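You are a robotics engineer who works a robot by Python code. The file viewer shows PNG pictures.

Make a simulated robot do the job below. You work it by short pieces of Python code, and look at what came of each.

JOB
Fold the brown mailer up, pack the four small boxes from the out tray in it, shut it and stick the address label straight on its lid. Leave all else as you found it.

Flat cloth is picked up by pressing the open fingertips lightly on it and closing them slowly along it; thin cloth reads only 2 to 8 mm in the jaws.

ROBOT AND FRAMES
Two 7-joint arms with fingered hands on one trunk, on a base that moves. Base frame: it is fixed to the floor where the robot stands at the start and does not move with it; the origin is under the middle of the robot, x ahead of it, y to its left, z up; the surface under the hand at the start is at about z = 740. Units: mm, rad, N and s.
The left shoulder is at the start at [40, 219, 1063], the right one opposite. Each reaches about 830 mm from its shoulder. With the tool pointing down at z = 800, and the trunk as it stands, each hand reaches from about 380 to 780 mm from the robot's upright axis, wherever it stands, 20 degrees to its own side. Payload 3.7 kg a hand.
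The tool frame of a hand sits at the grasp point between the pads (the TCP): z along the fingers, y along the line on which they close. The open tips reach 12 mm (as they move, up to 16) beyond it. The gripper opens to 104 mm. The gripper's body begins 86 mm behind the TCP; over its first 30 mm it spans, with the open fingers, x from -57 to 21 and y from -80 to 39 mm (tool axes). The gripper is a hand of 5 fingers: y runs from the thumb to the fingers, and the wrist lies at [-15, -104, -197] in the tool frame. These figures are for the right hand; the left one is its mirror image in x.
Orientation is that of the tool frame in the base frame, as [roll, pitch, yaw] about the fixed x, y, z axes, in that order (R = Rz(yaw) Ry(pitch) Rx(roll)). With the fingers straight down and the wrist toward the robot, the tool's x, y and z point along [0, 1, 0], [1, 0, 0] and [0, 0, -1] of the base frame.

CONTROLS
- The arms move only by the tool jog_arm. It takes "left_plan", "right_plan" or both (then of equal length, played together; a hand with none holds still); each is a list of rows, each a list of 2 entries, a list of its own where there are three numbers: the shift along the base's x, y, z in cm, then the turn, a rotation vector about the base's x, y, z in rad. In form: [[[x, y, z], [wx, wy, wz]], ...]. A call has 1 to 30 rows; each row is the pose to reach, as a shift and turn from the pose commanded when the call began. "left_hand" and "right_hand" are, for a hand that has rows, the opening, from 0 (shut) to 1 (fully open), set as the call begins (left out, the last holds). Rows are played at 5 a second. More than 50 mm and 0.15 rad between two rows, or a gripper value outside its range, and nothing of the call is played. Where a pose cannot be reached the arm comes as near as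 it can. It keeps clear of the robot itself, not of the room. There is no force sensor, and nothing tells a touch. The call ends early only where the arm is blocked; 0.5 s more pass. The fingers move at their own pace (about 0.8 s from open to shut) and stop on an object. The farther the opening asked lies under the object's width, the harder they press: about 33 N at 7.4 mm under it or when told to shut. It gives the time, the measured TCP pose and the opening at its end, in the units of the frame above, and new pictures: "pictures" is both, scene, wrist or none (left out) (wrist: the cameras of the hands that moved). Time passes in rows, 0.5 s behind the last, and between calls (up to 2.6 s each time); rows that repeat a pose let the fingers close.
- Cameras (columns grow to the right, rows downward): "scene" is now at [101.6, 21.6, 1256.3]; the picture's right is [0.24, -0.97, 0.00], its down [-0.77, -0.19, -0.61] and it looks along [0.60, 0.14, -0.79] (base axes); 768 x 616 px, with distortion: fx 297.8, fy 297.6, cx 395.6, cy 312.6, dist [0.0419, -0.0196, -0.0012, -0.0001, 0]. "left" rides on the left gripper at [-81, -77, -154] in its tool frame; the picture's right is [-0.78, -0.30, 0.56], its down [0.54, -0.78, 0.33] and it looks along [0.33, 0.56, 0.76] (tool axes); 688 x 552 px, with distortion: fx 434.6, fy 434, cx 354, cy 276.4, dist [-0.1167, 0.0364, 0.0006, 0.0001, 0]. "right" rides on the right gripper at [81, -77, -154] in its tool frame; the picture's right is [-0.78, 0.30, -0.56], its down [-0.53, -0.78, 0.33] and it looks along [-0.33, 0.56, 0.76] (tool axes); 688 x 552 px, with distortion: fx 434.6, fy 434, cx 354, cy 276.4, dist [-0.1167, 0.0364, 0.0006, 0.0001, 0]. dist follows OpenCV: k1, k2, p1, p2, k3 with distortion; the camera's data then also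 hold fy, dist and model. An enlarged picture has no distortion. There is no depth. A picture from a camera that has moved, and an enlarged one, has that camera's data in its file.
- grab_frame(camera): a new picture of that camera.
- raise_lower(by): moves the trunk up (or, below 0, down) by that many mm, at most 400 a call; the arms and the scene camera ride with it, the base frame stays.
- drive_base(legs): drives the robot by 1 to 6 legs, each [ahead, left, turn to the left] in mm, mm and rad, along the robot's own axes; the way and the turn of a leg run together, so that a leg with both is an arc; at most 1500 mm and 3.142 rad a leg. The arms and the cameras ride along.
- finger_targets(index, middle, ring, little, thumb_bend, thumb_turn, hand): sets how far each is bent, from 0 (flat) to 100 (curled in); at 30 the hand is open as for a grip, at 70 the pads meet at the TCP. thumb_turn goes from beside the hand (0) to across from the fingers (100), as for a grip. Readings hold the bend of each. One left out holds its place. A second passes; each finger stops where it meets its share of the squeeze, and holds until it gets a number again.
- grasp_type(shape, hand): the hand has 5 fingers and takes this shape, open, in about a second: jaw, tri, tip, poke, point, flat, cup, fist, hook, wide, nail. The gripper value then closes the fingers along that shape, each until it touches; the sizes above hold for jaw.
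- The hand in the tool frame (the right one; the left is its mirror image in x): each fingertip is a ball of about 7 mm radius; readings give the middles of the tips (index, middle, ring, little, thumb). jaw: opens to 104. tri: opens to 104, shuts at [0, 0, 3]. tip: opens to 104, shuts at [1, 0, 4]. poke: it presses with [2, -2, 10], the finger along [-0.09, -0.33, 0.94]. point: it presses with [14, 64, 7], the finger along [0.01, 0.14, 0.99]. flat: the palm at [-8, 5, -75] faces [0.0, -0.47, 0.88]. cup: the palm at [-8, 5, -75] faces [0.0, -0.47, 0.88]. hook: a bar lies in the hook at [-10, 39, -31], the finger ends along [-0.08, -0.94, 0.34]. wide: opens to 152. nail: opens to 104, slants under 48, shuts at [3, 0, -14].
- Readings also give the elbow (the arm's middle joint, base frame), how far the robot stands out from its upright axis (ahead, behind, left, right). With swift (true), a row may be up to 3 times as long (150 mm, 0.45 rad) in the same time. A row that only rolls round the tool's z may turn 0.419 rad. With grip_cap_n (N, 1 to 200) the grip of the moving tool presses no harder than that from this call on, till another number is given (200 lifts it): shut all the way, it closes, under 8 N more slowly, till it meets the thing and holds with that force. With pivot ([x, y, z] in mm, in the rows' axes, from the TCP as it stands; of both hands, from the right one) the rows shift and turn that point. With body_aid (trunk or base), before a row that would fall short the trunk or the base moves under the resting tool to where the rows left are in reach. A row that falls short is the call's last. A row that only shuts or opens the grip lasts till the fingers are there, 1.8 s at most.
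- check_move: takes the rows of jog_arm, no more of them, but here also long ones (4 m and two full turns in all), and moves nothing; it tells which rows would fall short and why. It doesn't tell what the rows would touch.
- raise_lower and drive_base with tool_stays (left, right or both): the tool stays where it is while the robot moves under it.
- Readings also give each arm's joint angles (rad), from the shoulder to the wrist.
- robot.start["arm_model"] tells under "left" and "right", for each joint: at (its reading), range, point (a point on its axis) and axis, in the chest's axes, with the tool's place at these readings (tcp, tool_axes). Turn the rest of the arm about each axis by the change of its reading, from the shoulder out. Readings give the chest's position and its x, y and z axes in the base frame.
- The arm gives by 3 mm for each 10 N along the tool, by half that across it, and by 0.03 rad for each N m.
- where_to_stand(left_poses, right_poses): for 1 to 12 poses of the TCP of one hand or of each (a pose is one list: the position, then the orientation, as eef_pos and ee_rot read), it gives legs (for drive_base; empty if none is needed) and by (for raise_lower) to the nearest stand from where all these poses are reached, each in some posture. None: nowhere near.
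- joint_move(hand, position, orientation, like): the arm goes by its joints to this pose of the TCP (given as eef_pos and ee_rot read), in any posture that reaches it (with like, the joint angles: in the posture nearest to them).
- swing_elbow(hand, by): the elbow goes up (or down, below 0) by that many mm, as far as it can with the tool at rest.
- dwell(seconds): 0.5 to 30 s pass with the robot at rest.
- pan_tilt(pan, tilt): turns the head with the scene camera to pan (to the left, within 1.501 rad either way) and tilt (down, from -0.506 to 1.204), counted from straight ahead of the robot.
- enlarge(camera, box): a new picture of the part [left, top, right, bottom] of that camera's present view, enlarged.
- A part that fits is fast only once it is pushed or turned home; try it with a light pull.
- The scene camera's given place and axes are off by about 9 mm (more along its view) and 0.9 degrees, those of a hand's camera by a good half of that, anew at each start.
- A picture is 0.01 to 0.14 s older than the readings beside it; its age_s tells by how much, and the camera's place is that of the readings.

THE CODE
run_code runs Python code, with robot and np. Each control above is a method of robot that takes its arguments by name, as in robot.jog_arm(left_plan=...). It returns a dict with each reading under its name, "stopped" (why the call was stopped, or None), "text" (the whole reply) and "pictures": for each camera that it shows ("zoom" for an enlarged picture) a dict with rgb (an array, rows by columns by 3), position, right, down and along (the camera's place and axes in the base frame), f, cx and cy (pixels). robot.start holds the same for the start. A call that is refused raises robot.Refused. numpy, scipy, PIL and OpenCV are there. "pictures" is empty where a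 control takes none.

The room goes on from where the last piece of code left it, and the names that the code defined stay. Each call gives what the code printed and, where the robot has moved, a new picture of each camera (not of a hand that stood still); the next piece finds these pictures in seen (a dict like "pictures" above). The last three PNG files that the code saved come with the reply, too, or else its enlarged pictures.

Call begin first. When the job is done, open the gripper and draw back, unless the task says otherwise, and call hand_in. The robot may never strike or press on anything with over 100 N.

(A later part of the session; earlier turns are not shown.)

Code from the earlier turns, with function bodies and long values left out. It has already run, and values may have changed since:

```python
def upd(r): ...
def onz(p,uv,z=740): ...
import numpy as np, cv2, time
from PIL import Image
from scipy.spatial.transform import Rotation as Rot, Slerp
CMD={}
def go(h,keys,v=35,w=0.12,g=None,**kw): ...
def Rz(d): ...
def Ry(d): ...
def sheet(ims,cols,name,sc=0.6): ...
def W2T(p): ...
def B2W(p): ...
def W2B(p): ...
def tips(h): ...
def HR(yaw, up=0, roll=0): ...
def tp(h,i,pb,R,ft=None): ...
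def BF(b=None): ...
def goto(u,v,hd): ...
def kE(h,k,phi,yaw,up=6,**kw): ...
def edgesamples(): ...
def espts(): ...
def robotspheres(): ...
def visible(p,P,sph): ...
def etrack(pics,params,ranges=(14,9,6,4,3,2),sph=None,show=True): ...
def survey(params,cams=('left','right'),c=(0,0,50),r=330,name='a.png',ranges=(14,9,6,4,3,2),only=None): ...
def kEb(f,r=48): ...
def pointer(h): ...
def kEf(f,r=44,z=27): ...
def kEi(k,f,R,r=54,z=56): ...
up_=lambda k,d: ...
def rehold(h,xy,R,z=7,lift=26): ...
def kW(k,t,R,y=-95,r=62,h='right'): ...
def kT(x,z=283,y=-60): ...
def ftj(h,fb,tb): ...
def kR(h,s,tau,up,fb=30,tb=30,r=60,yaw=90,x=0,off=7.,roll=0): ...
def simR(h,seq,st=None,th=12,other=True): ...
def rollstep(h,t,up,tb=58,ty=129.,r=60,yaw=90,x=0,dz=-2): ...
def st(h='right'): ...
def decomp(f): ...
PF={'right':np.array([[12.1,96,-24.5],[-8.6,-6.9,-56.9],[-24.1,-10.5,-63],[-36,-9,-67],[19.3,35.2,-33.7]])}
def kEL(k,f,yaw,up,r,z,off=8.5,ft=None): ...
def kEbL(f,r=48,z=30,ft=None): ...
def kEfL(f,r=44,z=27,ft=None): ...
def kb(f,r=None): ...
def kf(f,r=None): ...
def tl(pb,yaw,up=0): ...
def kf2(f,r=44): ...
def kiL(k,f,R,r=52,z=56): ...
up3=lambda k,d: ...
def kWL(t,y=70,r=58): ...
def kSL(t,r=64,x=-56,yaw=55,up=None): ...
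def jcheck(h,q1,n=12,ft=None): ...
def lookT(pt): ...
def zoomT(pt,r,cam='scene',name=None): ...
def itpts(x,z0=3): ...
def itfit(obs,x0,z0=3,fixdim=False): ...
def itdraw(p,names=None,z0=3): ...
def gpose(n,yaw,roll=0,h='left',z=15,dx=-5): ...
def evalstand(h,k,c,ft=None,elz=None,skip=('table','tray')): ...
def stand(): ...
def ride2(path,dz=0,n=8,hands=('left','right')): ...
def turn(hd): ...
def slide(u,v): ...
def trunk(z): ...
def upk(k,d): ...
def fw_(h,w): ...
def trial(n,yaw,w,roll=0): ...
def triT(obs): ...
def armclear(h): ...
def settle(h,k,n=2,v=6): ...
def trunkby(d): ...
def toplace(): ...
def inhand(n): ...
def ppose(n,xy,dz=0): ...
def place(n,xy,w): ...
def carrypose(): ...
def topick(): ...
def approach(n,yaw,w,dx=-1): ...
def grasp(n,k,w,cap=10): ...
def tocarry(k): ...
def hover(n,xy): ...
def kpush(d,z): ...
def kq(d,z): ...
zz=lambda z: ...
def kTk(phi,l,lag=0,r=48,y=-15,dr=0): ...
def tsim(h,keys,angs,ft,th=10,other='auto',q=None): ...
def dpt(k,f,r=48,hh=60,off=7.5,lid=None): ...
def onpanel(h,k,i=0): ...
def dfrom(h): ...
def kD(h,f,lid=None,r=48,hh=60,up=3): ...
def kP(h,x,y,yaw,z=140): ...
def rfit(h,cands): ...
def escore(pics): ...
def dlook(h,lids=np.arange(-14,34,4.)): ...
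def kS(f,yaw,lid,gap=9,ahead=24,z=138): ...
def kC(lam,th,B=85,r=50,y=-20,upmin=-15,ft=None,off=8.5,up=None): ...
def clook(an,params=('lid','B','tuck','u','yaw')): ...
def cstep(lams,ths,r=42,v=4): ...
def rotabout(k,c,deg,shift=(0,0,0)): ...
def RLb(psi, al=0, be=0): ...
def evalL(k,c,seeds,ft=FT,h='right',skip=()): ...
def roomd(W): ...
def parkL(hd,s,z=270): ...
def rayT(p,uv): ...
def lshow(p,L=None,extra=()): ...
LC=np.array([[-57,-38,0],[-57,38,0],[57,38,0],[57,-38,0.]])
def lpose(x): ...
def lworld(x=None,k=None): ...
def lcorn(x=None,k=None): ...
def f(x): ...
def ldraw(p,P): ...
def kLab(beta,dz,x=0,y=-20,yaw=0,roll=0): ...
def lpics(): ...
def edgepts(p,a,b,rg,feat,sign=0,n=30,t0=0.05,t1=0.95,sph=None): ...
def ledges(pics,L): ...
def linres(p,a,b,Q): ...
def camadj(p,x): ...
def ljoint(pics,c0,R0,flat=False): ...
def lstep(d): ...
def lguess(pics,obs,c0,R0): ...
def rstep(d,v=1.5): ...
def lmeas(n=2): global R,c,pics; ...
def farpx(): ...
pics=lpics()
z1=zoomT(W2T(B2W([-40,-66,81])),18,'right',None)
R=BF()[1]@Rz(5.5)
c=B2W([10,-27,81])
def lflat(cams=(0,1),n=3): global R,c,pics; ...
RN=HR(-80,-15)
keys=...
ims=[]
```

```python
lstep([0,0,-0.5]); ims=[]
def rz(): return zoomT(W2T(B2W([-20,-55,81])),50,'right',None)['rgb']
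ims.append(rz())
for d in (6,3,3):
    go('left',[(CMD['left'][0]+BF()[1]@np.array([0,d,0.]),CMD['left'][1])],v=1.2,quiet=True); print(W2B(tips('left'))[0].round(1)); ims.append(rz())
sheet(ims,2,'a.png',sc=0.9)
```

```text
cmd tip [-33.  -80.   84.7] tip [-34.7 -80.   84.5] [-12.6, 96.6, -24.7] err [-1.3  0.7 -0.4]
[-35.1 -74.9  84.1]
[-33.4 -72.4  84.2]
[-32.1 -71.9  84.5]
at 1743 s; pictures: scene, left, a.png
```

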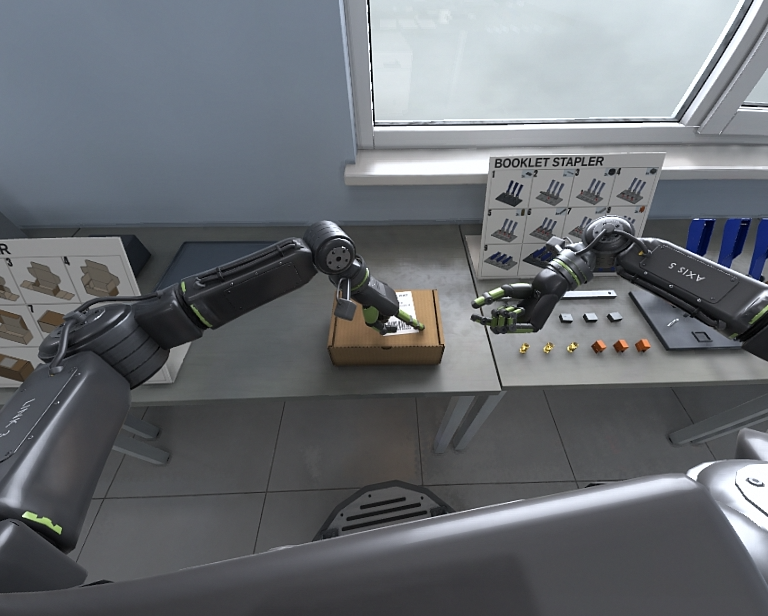

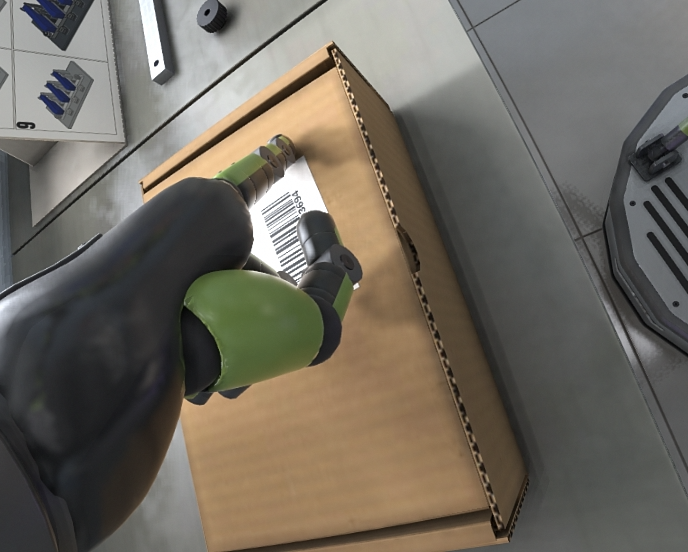

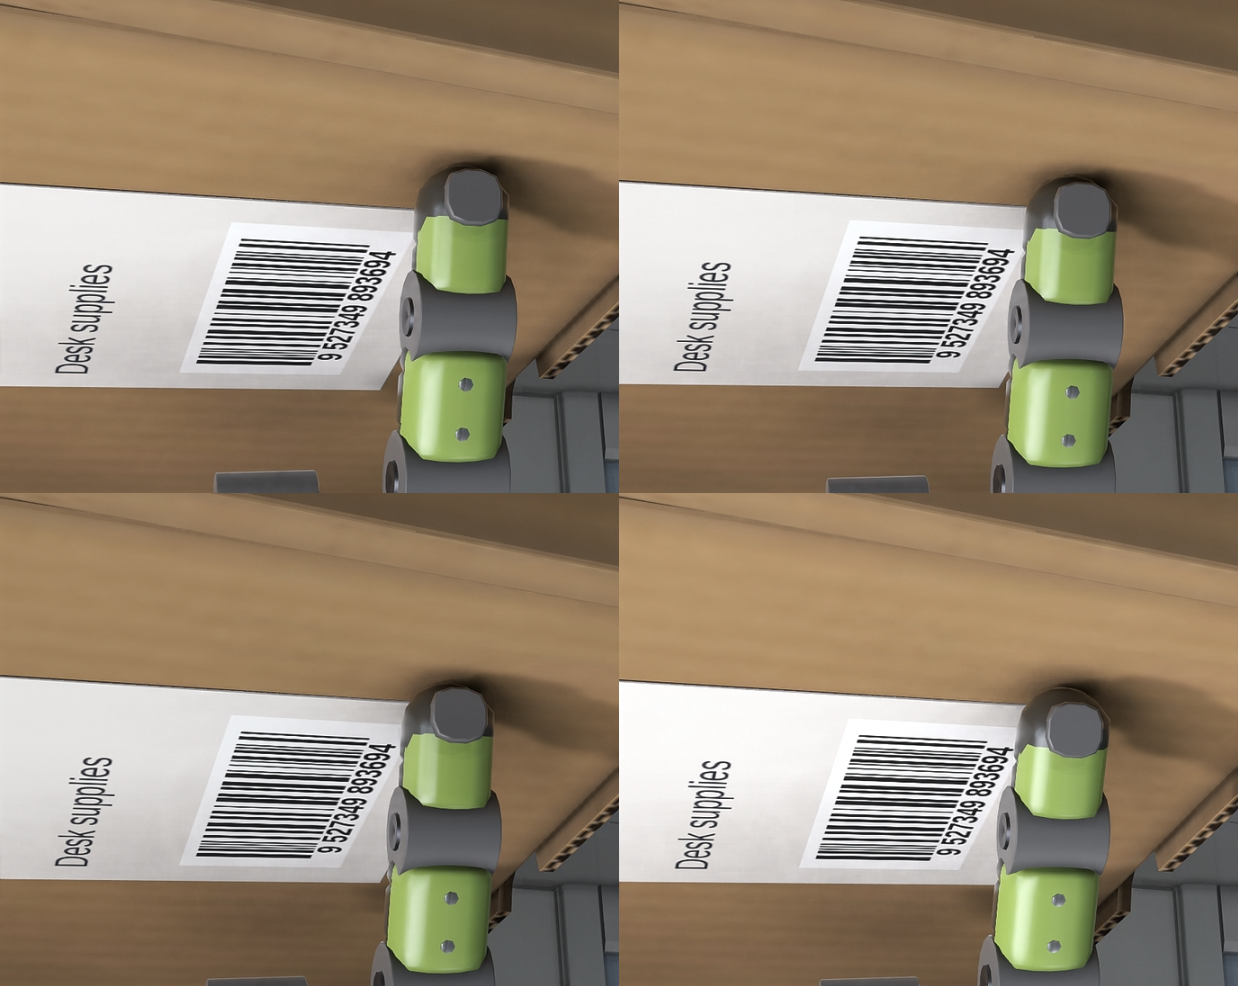

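```python
ims=[]
for d in (2.5,2.5):
    go('left',[(CMD['left'][0]+BF()[1]@np.array([0,d,0.]),CMD['left'][1])],v=1.2,quiet=True); print(W2B(tips('left'))[0].round(1)); ims.append(rz())
sheet(ims,2,'b.png',sc=0.9)
lstep([0,-3,10]); go('left',[tp('left',0,[20,50,125],RN,PF['left'])],v=18); upd(robot.dwell(seconds=0.5))
survey(['u','v','yaw'],cams=(),c=(0,0,60),r=200,name=None); lflat((0,1))
```

```text
[-32.  -65.1  83.3]
[-34.2 -62.7  84.1]
cmd tip [-33.  -66.   94.7] tip [-33.9 -65.8  92.7] [-11.9, 96.8, -23.7] err [-0.9  0.8 -0.9]
left B [ 13.5 151.3 124.2] err [-1.2  1.6 -2. ] rot 0.2 w 47.6 q 1.28 0.45 -1.26 1.36 1.52 -1.39 -0.70
{'u': 140.6, 'v': 238.3, 'yaw': -0.6}
roll,pitch,yaw [ 0.2 -0.7  3.5] far edge yaw 3.46 corners [[-41.7, -80.9, 79.8], [-46.3, -5.1, 80.1], [67.5, 1.8, 81.4], [72.1, -74.1, 81.2]]
at 1749 s; pictures: scene, left, b.png, a.png
```

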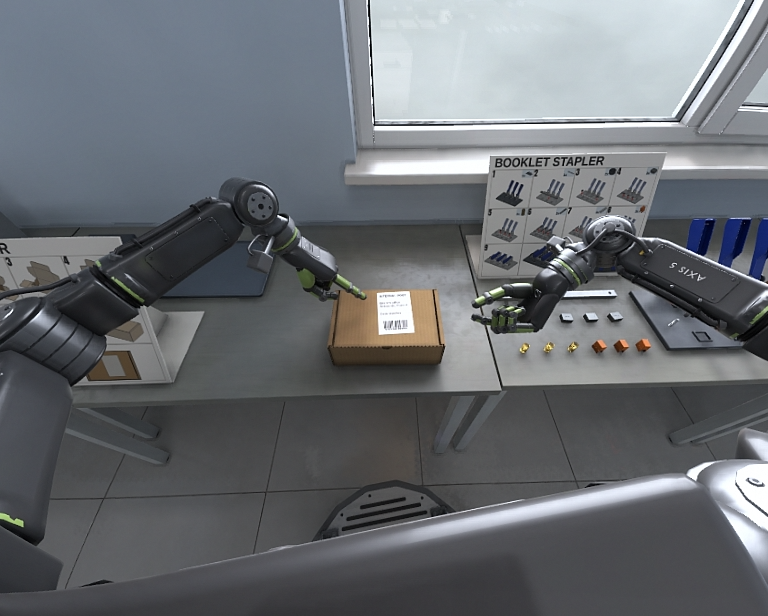

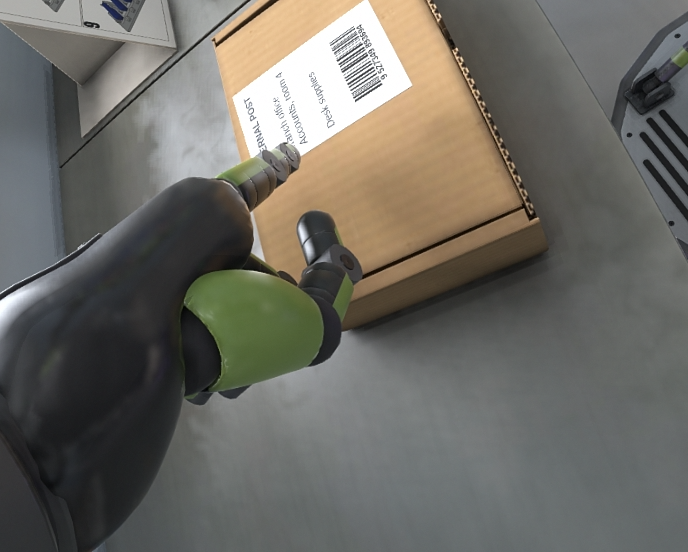

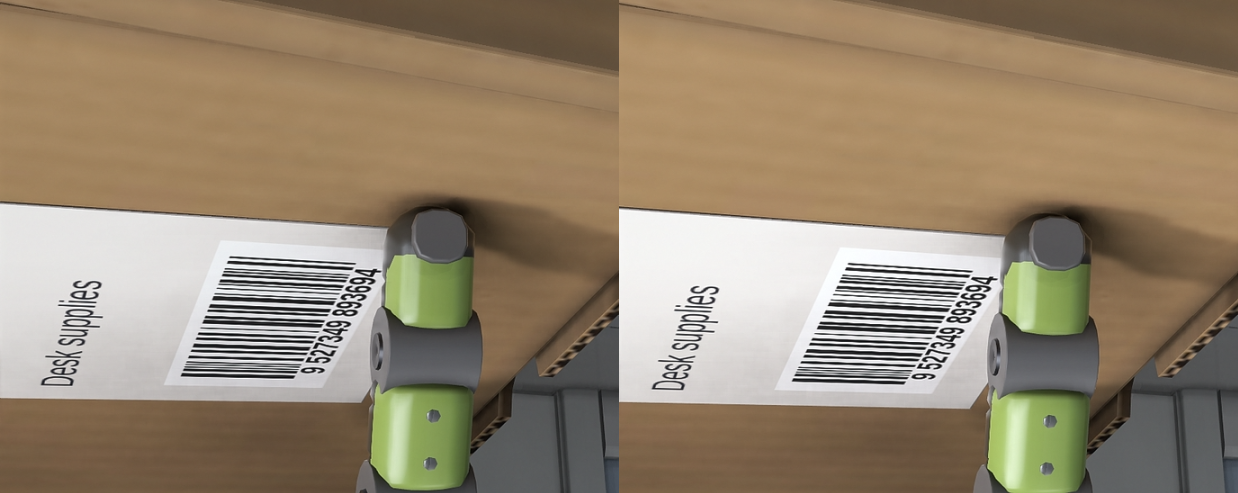

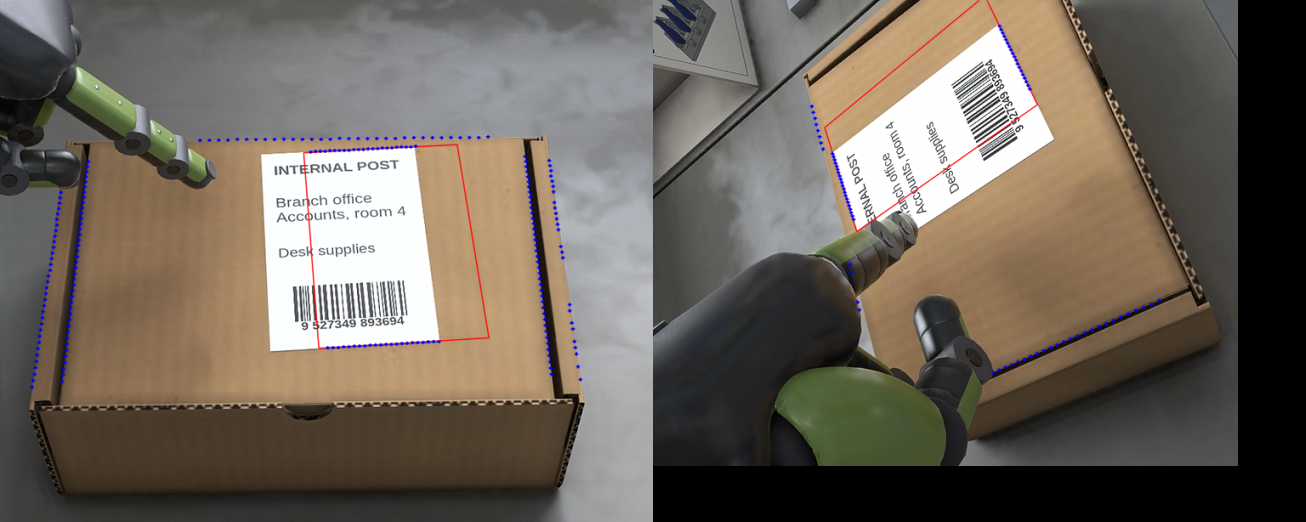

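```python
def linit():
    global c,R
    p=zoomT(W2T(B2W([0,-10,81])),150,'scene',None); m=(p['rgb'].min(-1)>190).astype('u1'); m=cv2.morphologyEx(m,cv2.MORPH_CLOSE,np.ones((9,9),'u1'))
    cs,_=cv2.findContours(m,cv2.RETR_EXTERNAL,cv2.CHAIN_APPROX_SIMPLE); cn=max(cs,key=cv2.contourArea)[:,0]
    P=W2B(np.array([np.array(onz(p,q.astype(float),B2W([0,0,80.5])[2])).reshape(-1)[:3] for q in cv2.convexHull(cn)[:,0]]))
    (x,y),(w,h),a=cv2.minAreaRect(P[:,:2].astype('f4')); a=(a+45)%90-45; print('blob',round(x,1),round(y,1),round(w),round(h),round(a,2)); c=B2W([x,y,80.5]); R=BF()[1]@Rz(a)
linit(); lflat((0,1)); L=W2B(LC@R.T+c)
RN2=HR(-25,-15); yb=L[3][1]+6
keys=[tp('left',0,[60,-10,125],HR(-50,-15),PF['left']),tp('left',0,[78,yb,105],RN2,PF['left']),tp('left',0,[78,yb,93],RN2,PF['left'])]
tsim('left',keys,None,PF['left'],th=15)
go('left',keys[:2],v=15); go('left',keys[2:],v=4); ims=[]
for i in range(4):
    lstep([0,0,-1.6]); ims.append(zoomT(W2T(B2W([70,yb,85])),22,'right',None)['rgb'])
sheet(ims,4,'b.png',sc=0.65)
```

```text
blob 12.2 -18.3 116 76 3.03
roll,pitch,yaw [ 0.  -0.7  3.2] far edge yaw 3.18 corners [[-42.8, -59.4, 79.9], [-47.0, 16.4, 79.9], [66.8, 22.8, 81.3], [71.0, -53.1, 81.3]]
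0 e0 m0.70 1.3 0.4 -1.3 1.5 1.3 -1.3 0.1 | 
1 e0 m0.59 1.3 0.2 -1.4 1.5 1.0 -1.4 0.7 | 
2 e0 m0.59 1.2 0.2 -1.4 1.5 1.0 -1.4 0.7 | lid:5(index) B:5(index)
left B [ -7.4   7.  104.9] err [-0.7  1.3 -1.3] rot 0.3 w 47.6 q 1.26 0.19 -1.40 1.52 1.01 -1.37 0.73
left B [-7.1  6.3 93.3] err [-0.4  0.6 -0.9] rot 0.2 w 47.6 q 1.25 0.19 -1.41 1.51 0.99 -1.35 0.72
cmd tip [ 78.  -47.1  91.4] tip [ 79.9 -46.4  90. ] [-11.9, 97.8, -24.7] err [ 0.1  1.1 -1.4]
cmd tip [ 78.  -47.1  89.8] tip [ 78.9 -46.4  89.2] [-11.9, 97.8, -24.7] err [-0.9  1.1 -0.7]
cmd tip [ 78.  -47.1  88.2] tip [ 78.2 -47.3  87.4] [-11.8, 97.7, -26.0] err [-1.7  0.4 -1.9]
cmd tip [ 78.  -47.1  86.6] tip [ 82.3 -48.9  88.7] [-12.2, 100.2, -28.6] err [-0.3  0.4 -1.2]
at 1755 s; pictures: scene, left, a.png, b.png
```

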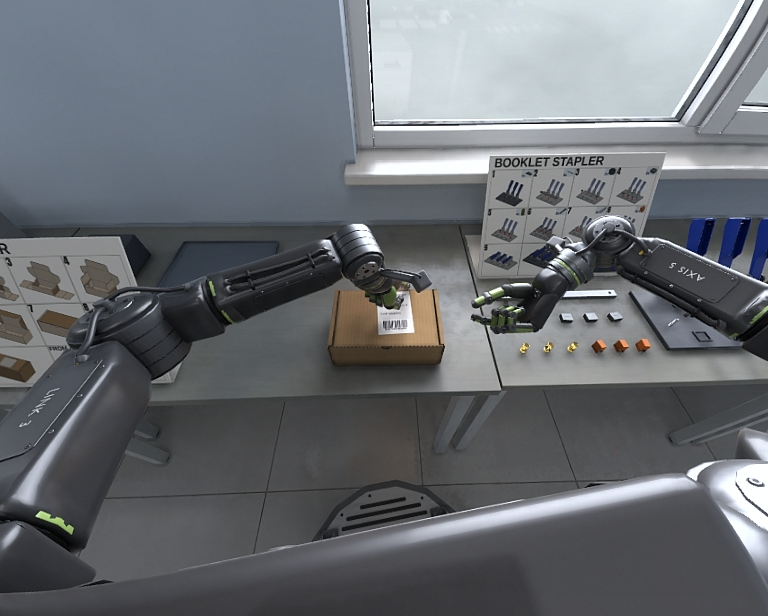

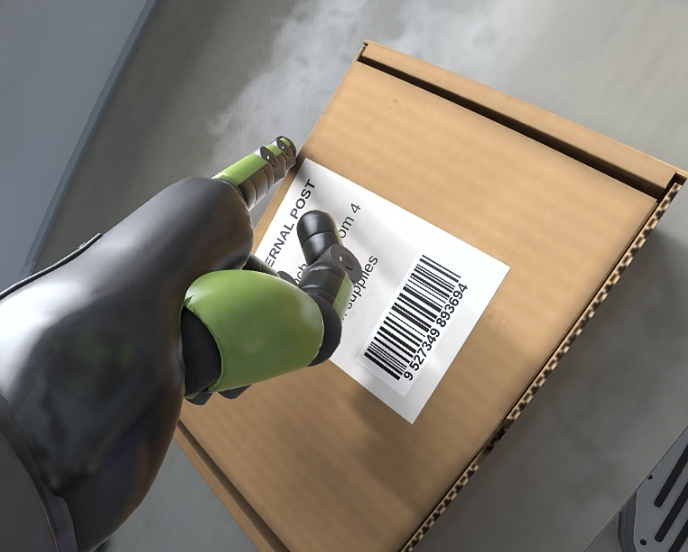

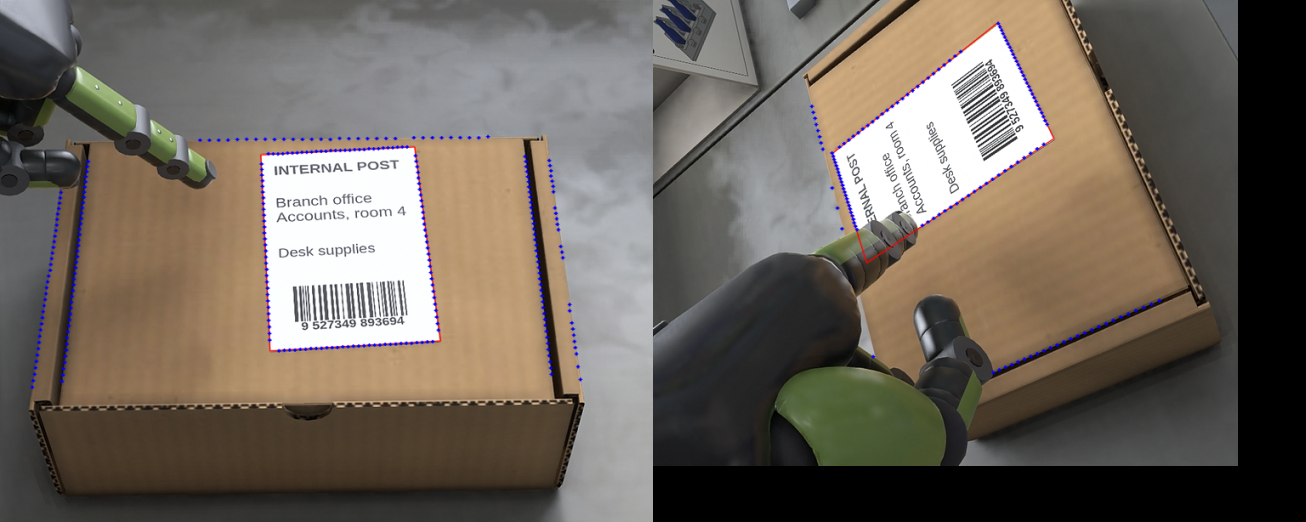

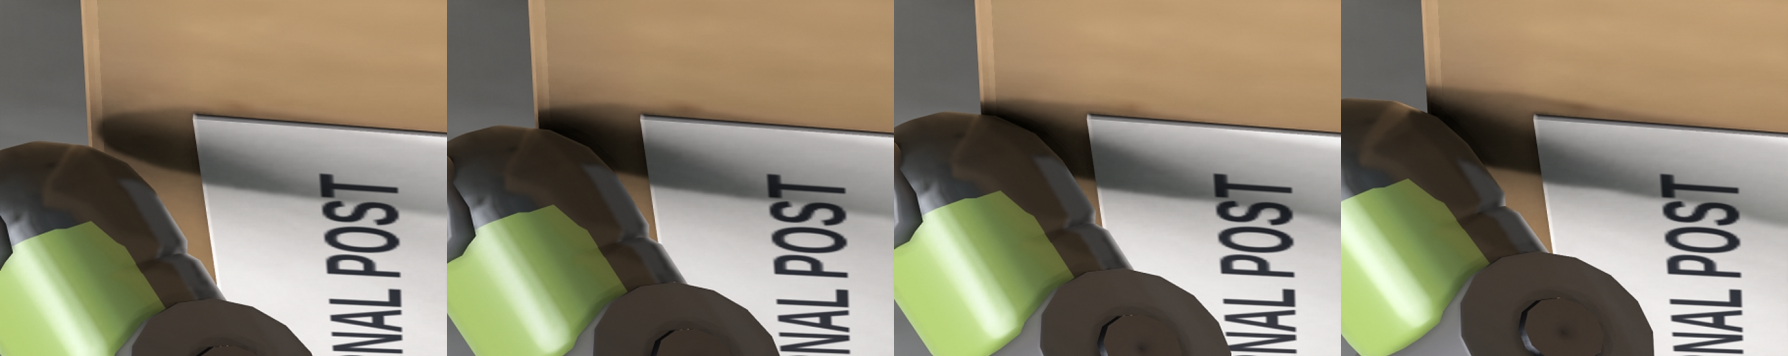

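```python
def rz(): return zoomT(W2T(B2W([62,yb,85])),28,'right',None)['rgb']
lstep([0,0,4.5]); lstep([-4,0,0]); ims=[rz()]
lstep([0,0,-2.8]); ims.append(rz())
for d in (3,3):
    go('left',[(CMD['left'][0]+BF()[1]@np.array([-d,0,0.]),CMD['left'][1])],v=1.2,quiet=True); print(W2B(tips('left'))[0].round(1)); ims.append(rz())
sheet(ims,4,'b.png',sc=0.65)
```

```text
cmd tip [ 78.  -47.1  91.1] tip [ 78.  -45.9  90.5] [-12.2, 96.1, -25.4] err [-0.3  1.4 -1.4]
cmd tip [ 74.  -47.1  91.1] tip [ 73.4 -44.3  89.9] [-10.8, 95.7, -24.3] err [-0.9  1.4 -1.2]
cmd tip [ 74.  -47.1  88.3] tip [ 74.3 -46.7  88.7] [-12.2, 96.3, -25.1] err [-0.   0.7 -0.4]
[ 71.  -45.6  88.5]
[ 68.3 -46.2  87.8]
at 1759 s; pictures: scene, left, b.png
```

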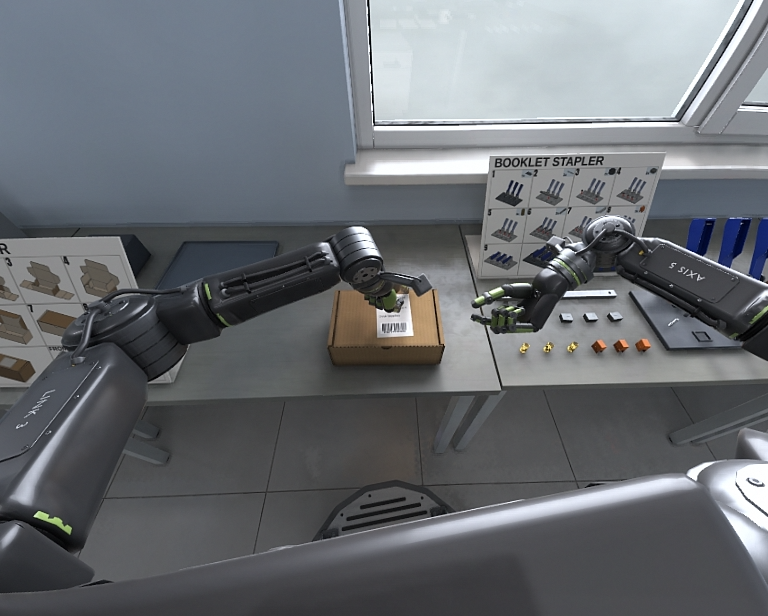

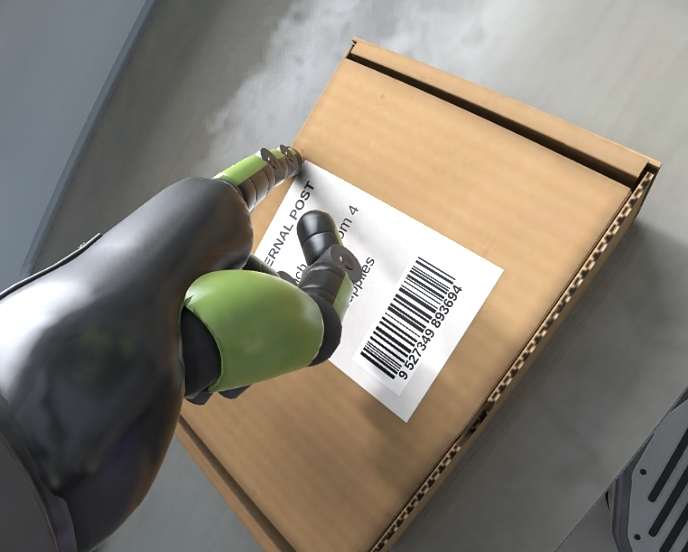

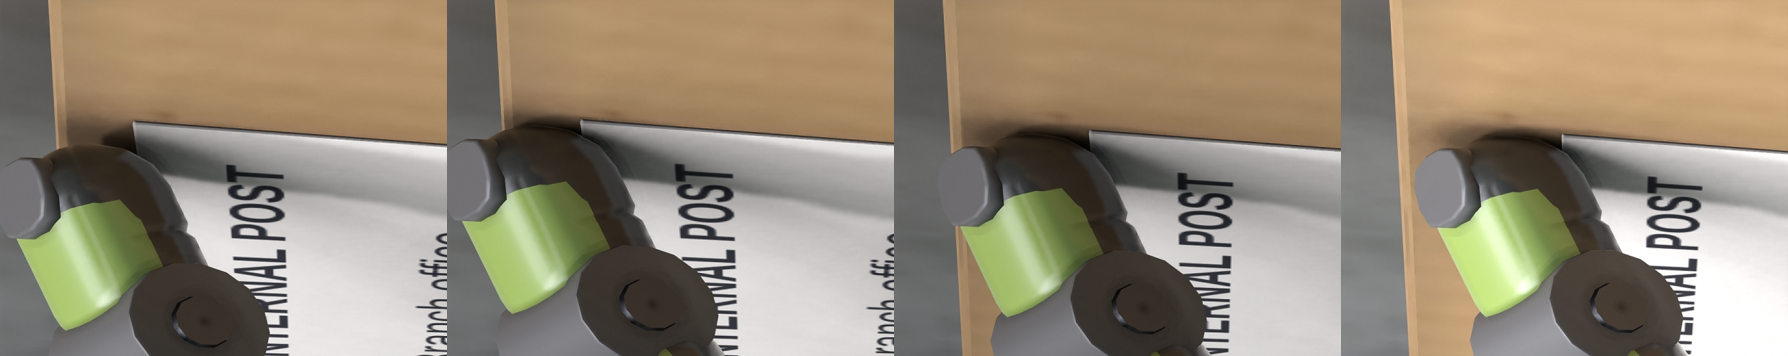

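```python
go('left',[(CMD['left'][0]+BF()[1]@np.array([-1.5,0,0.]),CMD['left'][1])],v=1.2,quiet=True)
lstep([1,0,10]); kaway=tp('left',0,[40,70,130],HR(-70,-15),PF['left']); go('left',[kaway],v=18); upd(robot.dwell(seconds=0.5))
survey(['u','v','yaw'],cams=(),c=(0,0,60),r=200,name=None); linit(); lflat((0,1))
```

```text
cmd tip [ 67.5 -47.1  98.3] tip [ 67.4 -46.7  97.8] [-12.4, 96.5, -26.1] err [-0.9  0.9 -2. ]
left B [ 17.8 169.4 129.2] err [ 0.4  2.1 -2. ] rot 0.1 w 47.4 q 1.29 0.51 -1.28 1.40 1.50 -1.35 -0.55
{'u': 140.6, 'v': 238.3, 'yaw': -0.7}
blob 1.3 -14.6 116 76 2.95
roll,pitch,yaw [ 0.1 -0.6  3. ] far edge yaw 2.99 corners [[-53.5, -55.9, 79.9], [-57.5, 20.0, 80.1], [56.4, 26.0, 81.3], [60.3, -49.9, 81.1]]
at 1765 s; pictures: scene, left, a.png
```

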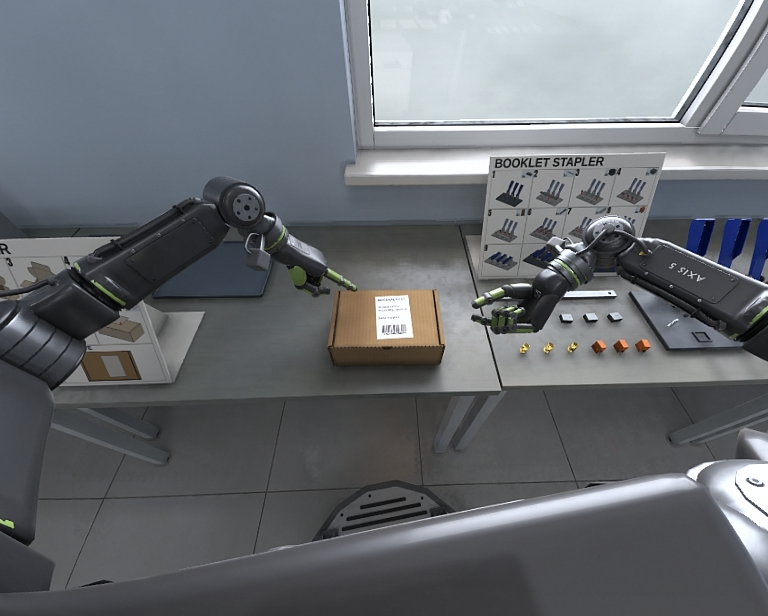

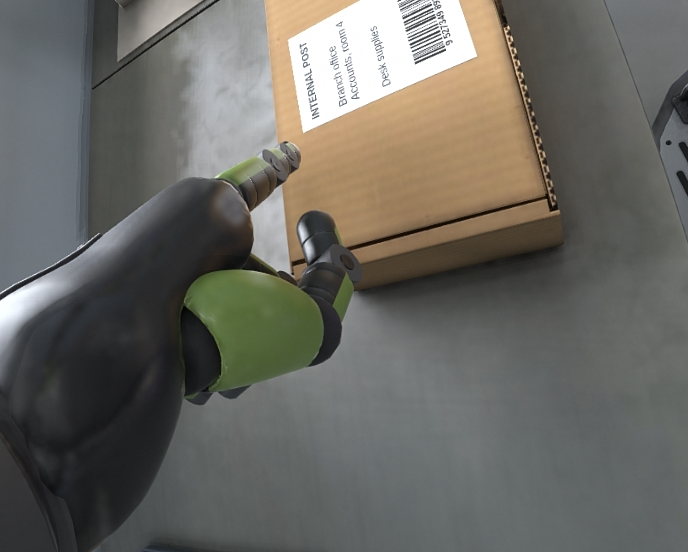

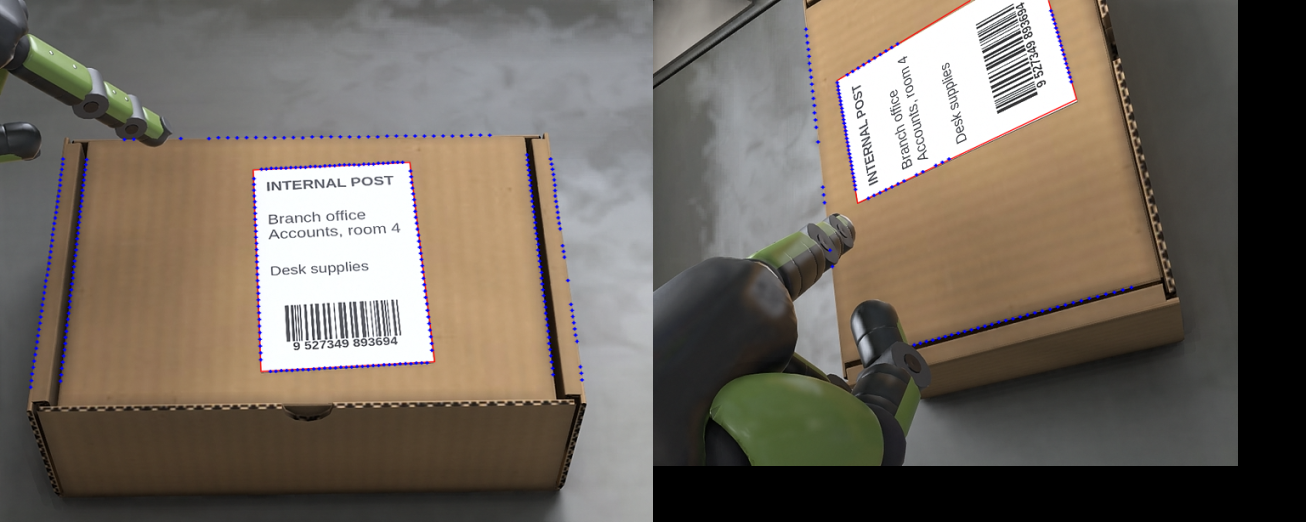

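```python
keys=[tp('left',0,[51,36,105],RN,PF['left']),tp('left',0,[51,36,92],RN,PF['left'])]
go('left',keys[:1],v=15,quiet=True); go('left',keys[1:],v=4,quiet=True); ims=[]
def rz(): return zoomT(W2T(B2W([48,26,83])),26,'scene',None)['rgb']
for d in (2,1.7,1.3):
    lstep([0,0,-d]); ims.append(zoomT(W2T(B2W([51,34,84])),22,'right',None)['rgb'])
sheet(ims,3,'b.png',sc=0.8)
```

```text
cmd tip [51. 36. 90.] tip [49.6 35.1 88.8] [-12.4, 96.5, -26.1] err [-1.2  0.1 -2.2]
cmd tip [51.  36.  88.3] tip [51.1 32.9 88.6] [-11.5, 98.6, -27.2] err [-0.9 -0.1 -1.2]
cmd tip [51. 36. 87.] tip [50.9 34.6 87.2] [-11.5, 97.4, -24.9] err [-0.8 -0.1  0.4]
at 1769 s; pictures: scene, left, b.png
```

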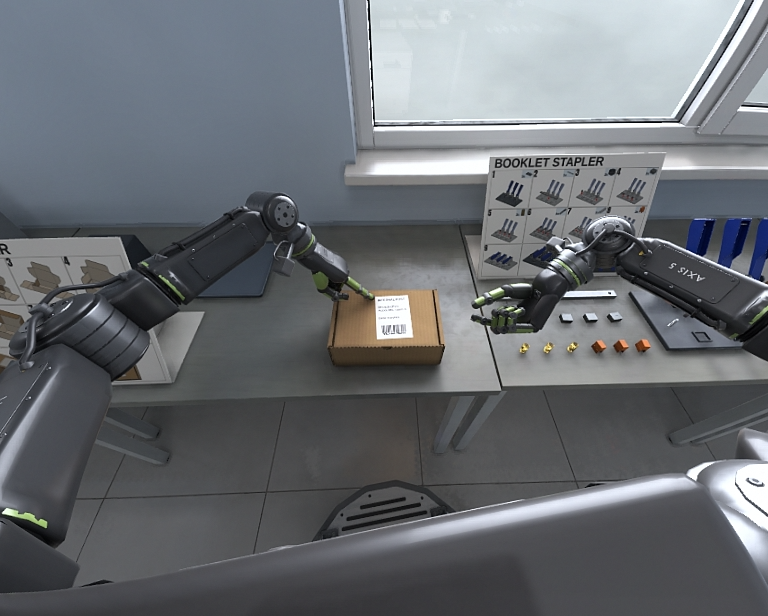

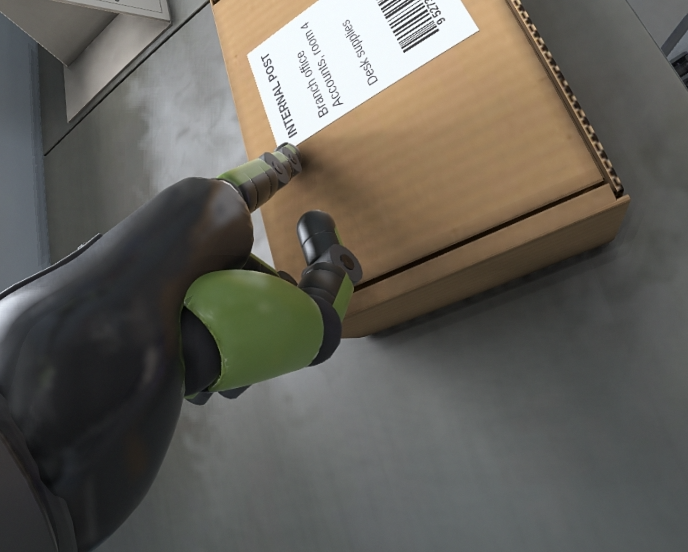

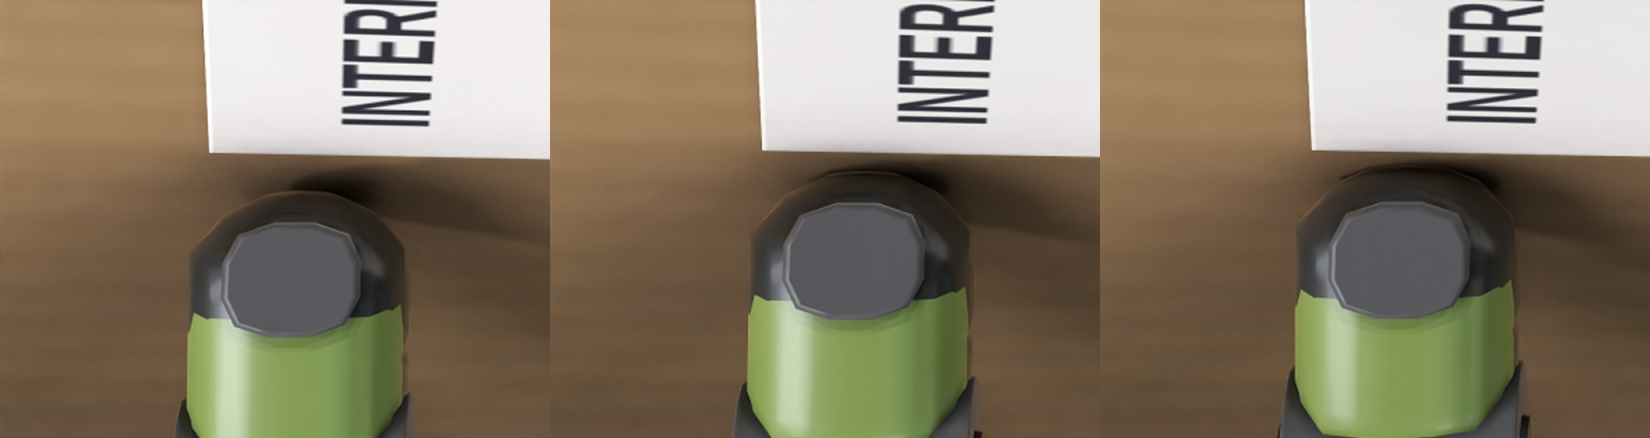

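```python
lstep([0,0,1.1])
def lquick():
    import io,contextlib
    with contextlib.redirect_stdout(io.StringIO()): linit()
    lflat((0,),2)
    return Rot.from_matrix(BF()[1].T@R).as_euler('xyz',degrees=True)[2]
for d in (6,3,3,3):
    go('left',[(CMD['left'][0]+BF()[1]@np.array([0,-d,0.]),CMD['left'][1])],v=1.2,quiet=True); print(W2B(tips('left'))[0].round(1)); y=lquick()
    if y<0.8: break
```

```text
cmd tip [51.  36.  88.1] tip [51.4 34.3 88.2] [-12.2, 97.7, -27.0] err [ 0.1  0.6 -1.6]
[49.6 28.2 87.1]
roll,pitch,yaw [-0.  -0.8  3. ] far edge yaw 2.95 corners [[-53.9, -55.6, 79.7], [-57.8, 20.3, 79.7], [56.0, 26.2, 81.2], [60.0, -49.7, 81.3]]
[49.  28.2 86.7]
roll,pitch,yaw [ 0.  -0.7  2.1] far edge yaw 2.12 corners [[-54.3, -57.5, 79.8], [-57.1, 18.4, 79.8], [56.8, 22.6, 81.2], [59.6, -53.3, 81.2]]
[51.3 24.2 87.3]
roll,pitch,yaw [-0.  -0.7  2.9] far edge yaw 2.87 corners [[-52.0, -61.9, 79.8], [-55.8, 14.0, 79.8], [58.1, 19.7, 81.1], [61.9, -56.2, 81.2]]
[51.6 22.5 86. ]
roll,pitch,yaw [-0.1 -0.7  2.9] far edge yaw 2.85 corners [[-51.9, -61.7, 79.9], [-55.7, 14.2, 79.7], [58.1, 19.9, 81.0], [61.9, -56.0, 81.2]]
at 1775 s; pictures: scene, left, a.png
```

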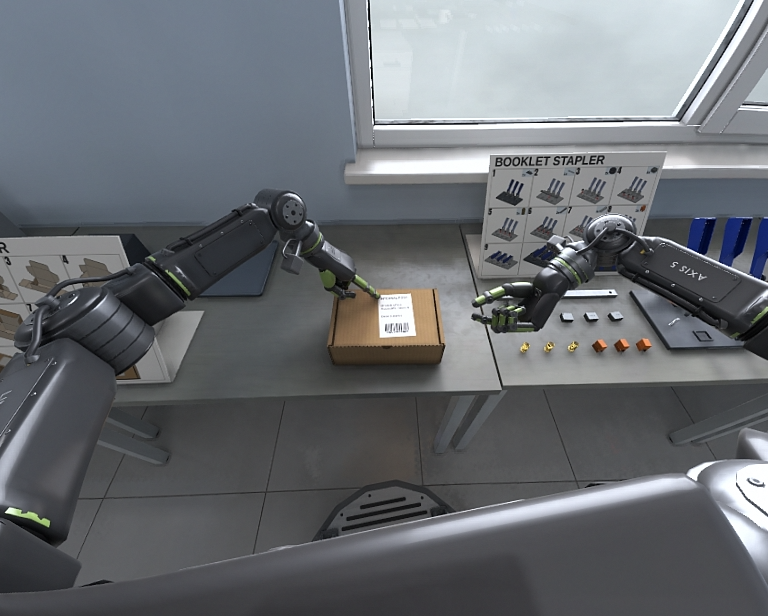

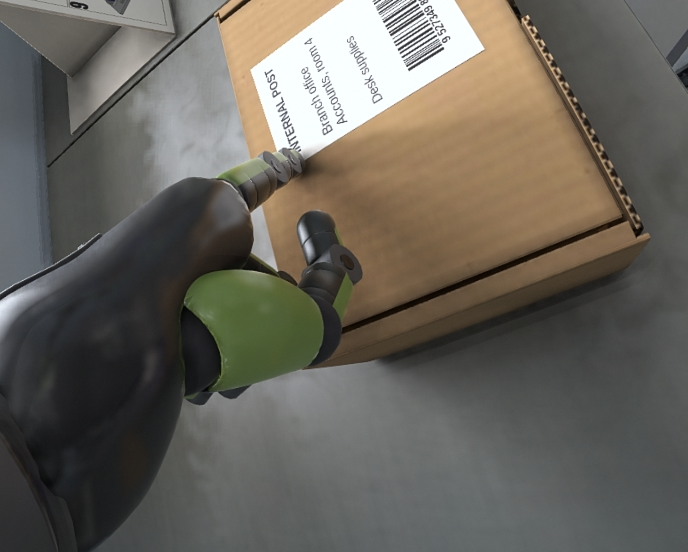

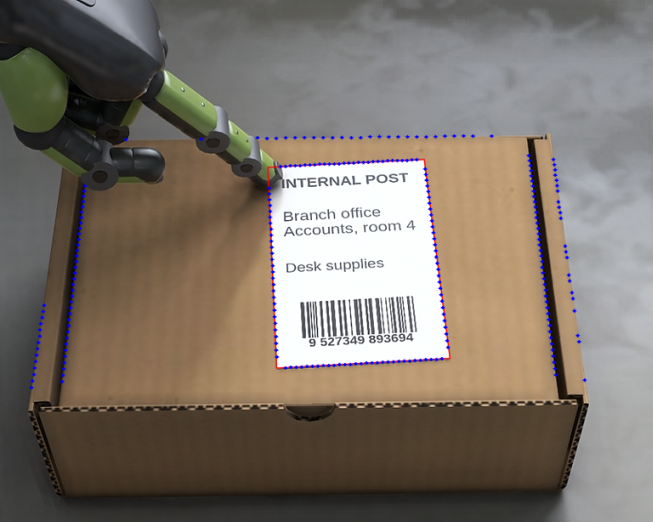

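```python
def lturn(deg,ctr=None):
    p,Rh=CMD['left']; cc=c if ctr is None else ctr; Q=Rz(deg); go('left',[(cc+Q@(p-cc),Q@Rh)],v=1.2,w=0.012,quiet=True); print(W2B(tips('left'))[0].round(1))
lturn(-3); y=lquick()
Image.fromarray(zoomT(W2T(B2W([50,15,84])),25,'right',None)['rgb']).save('b.png')
```

```text
[52.7 17.9 87.4]
roll,pitch,yaw [-0.  -0.6  2.9] far edge yaw 2.94 corners [[-51.8, -61.8, 79.9], [-55.7, 14.1, 79.8], [58.1, 19.9, 81.1], [62.0, -56.0, 81.1]]
at 1777 s; pictures: scene, left, a.png, b.png
```

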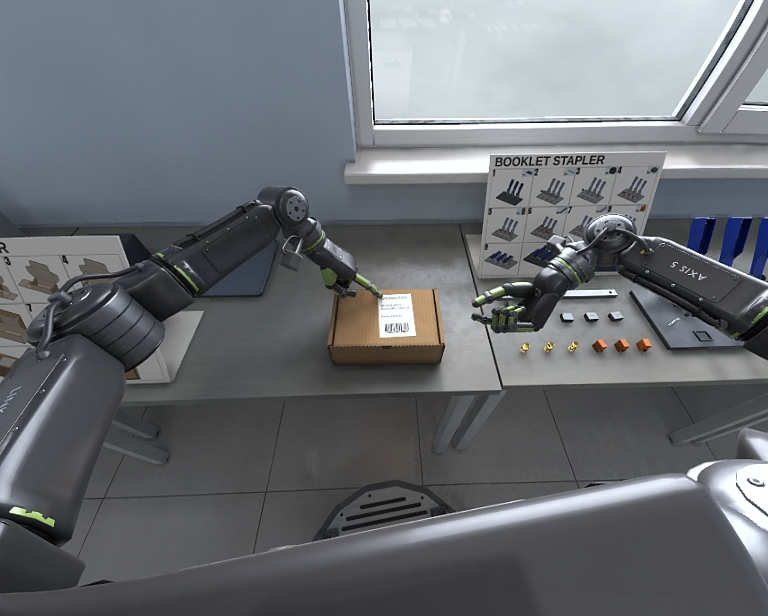

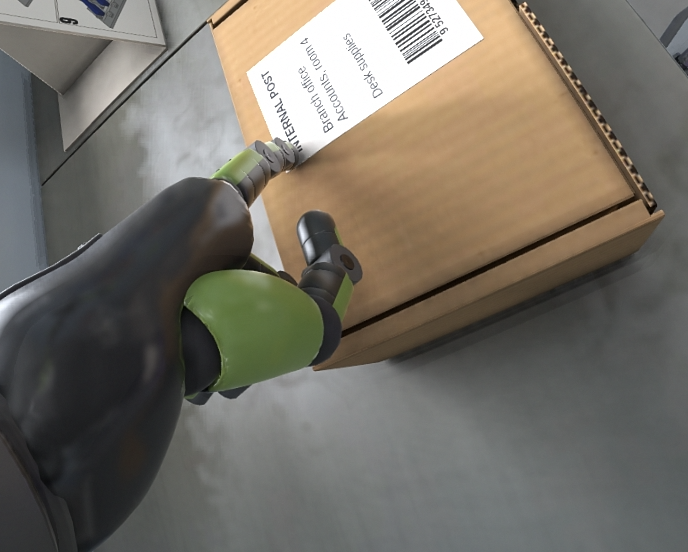

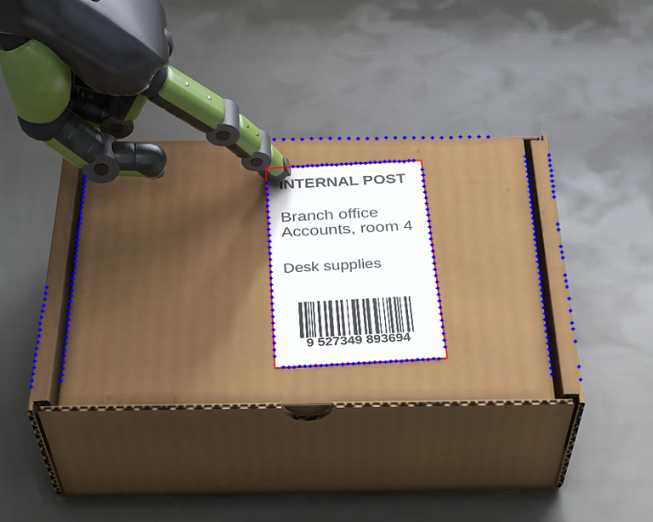

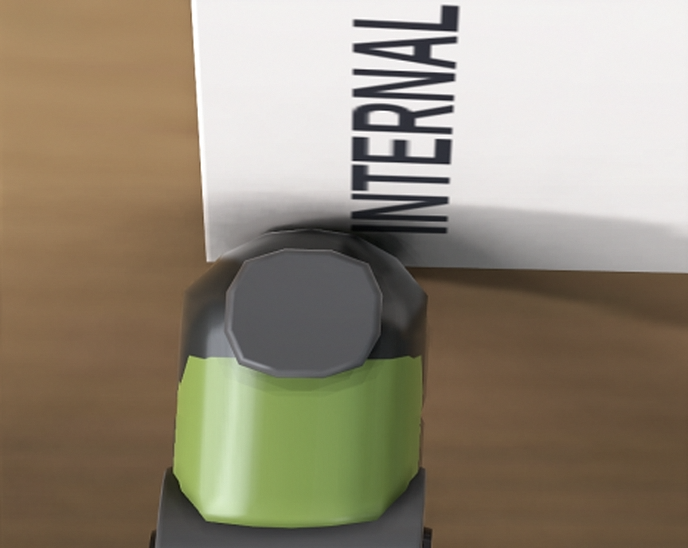

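```python
lstep([0,2,12]); L=W2B(LC@R.T+c); x0=L[0][0]+8; y0=L[0][1]-10
keys=[tp('left',0,[0,-20,115],RN,PF['left']),tp('left',0,[x0,y0,103],RN,PF['left']),tp('left',0,[x0,y0,91],RN,PF['left'])]
go('left',keys[:2],v=15,quiet=True); go('left',keys[2:],v=4,quiet=True); ims=[]
for d in (2.5,1.7,1.5):
    lstep([0,0,-d]); ims.append(zoomT(W2T(B2W([x0,y0+2,84])),22,'right',None)['rgb'])
sheet(ims,3,'b.png',sc=0.8)
```

```text
cmd tip [ 53.1  20.4 100.1] tip [52.7 22.5 97. ] [-11.2, 96.0, -24.7] err [-1.2  2.  -3.1]
cmd tip [-43.8 -71.8  88.5] tip [-43.6 -70.2  85.9] [-11.2, 96.0, -24.7] err [-0.9  1.5 -3. ]
cmd tip [-43.8 -71.8  86.8] tip [-43.8 -69.7  85.1] [-11.2, 96.0, -24.7] err [-1.1  2.  -2.1]
cmd tip [-43.8 -71.8  85.3] tip [-43.8 -70.6  83.8] [-11.2, 96.0, -24.7] err [-1.   1.1 -2.1]
at 1783 s; pictures: scene, left, b.png
```

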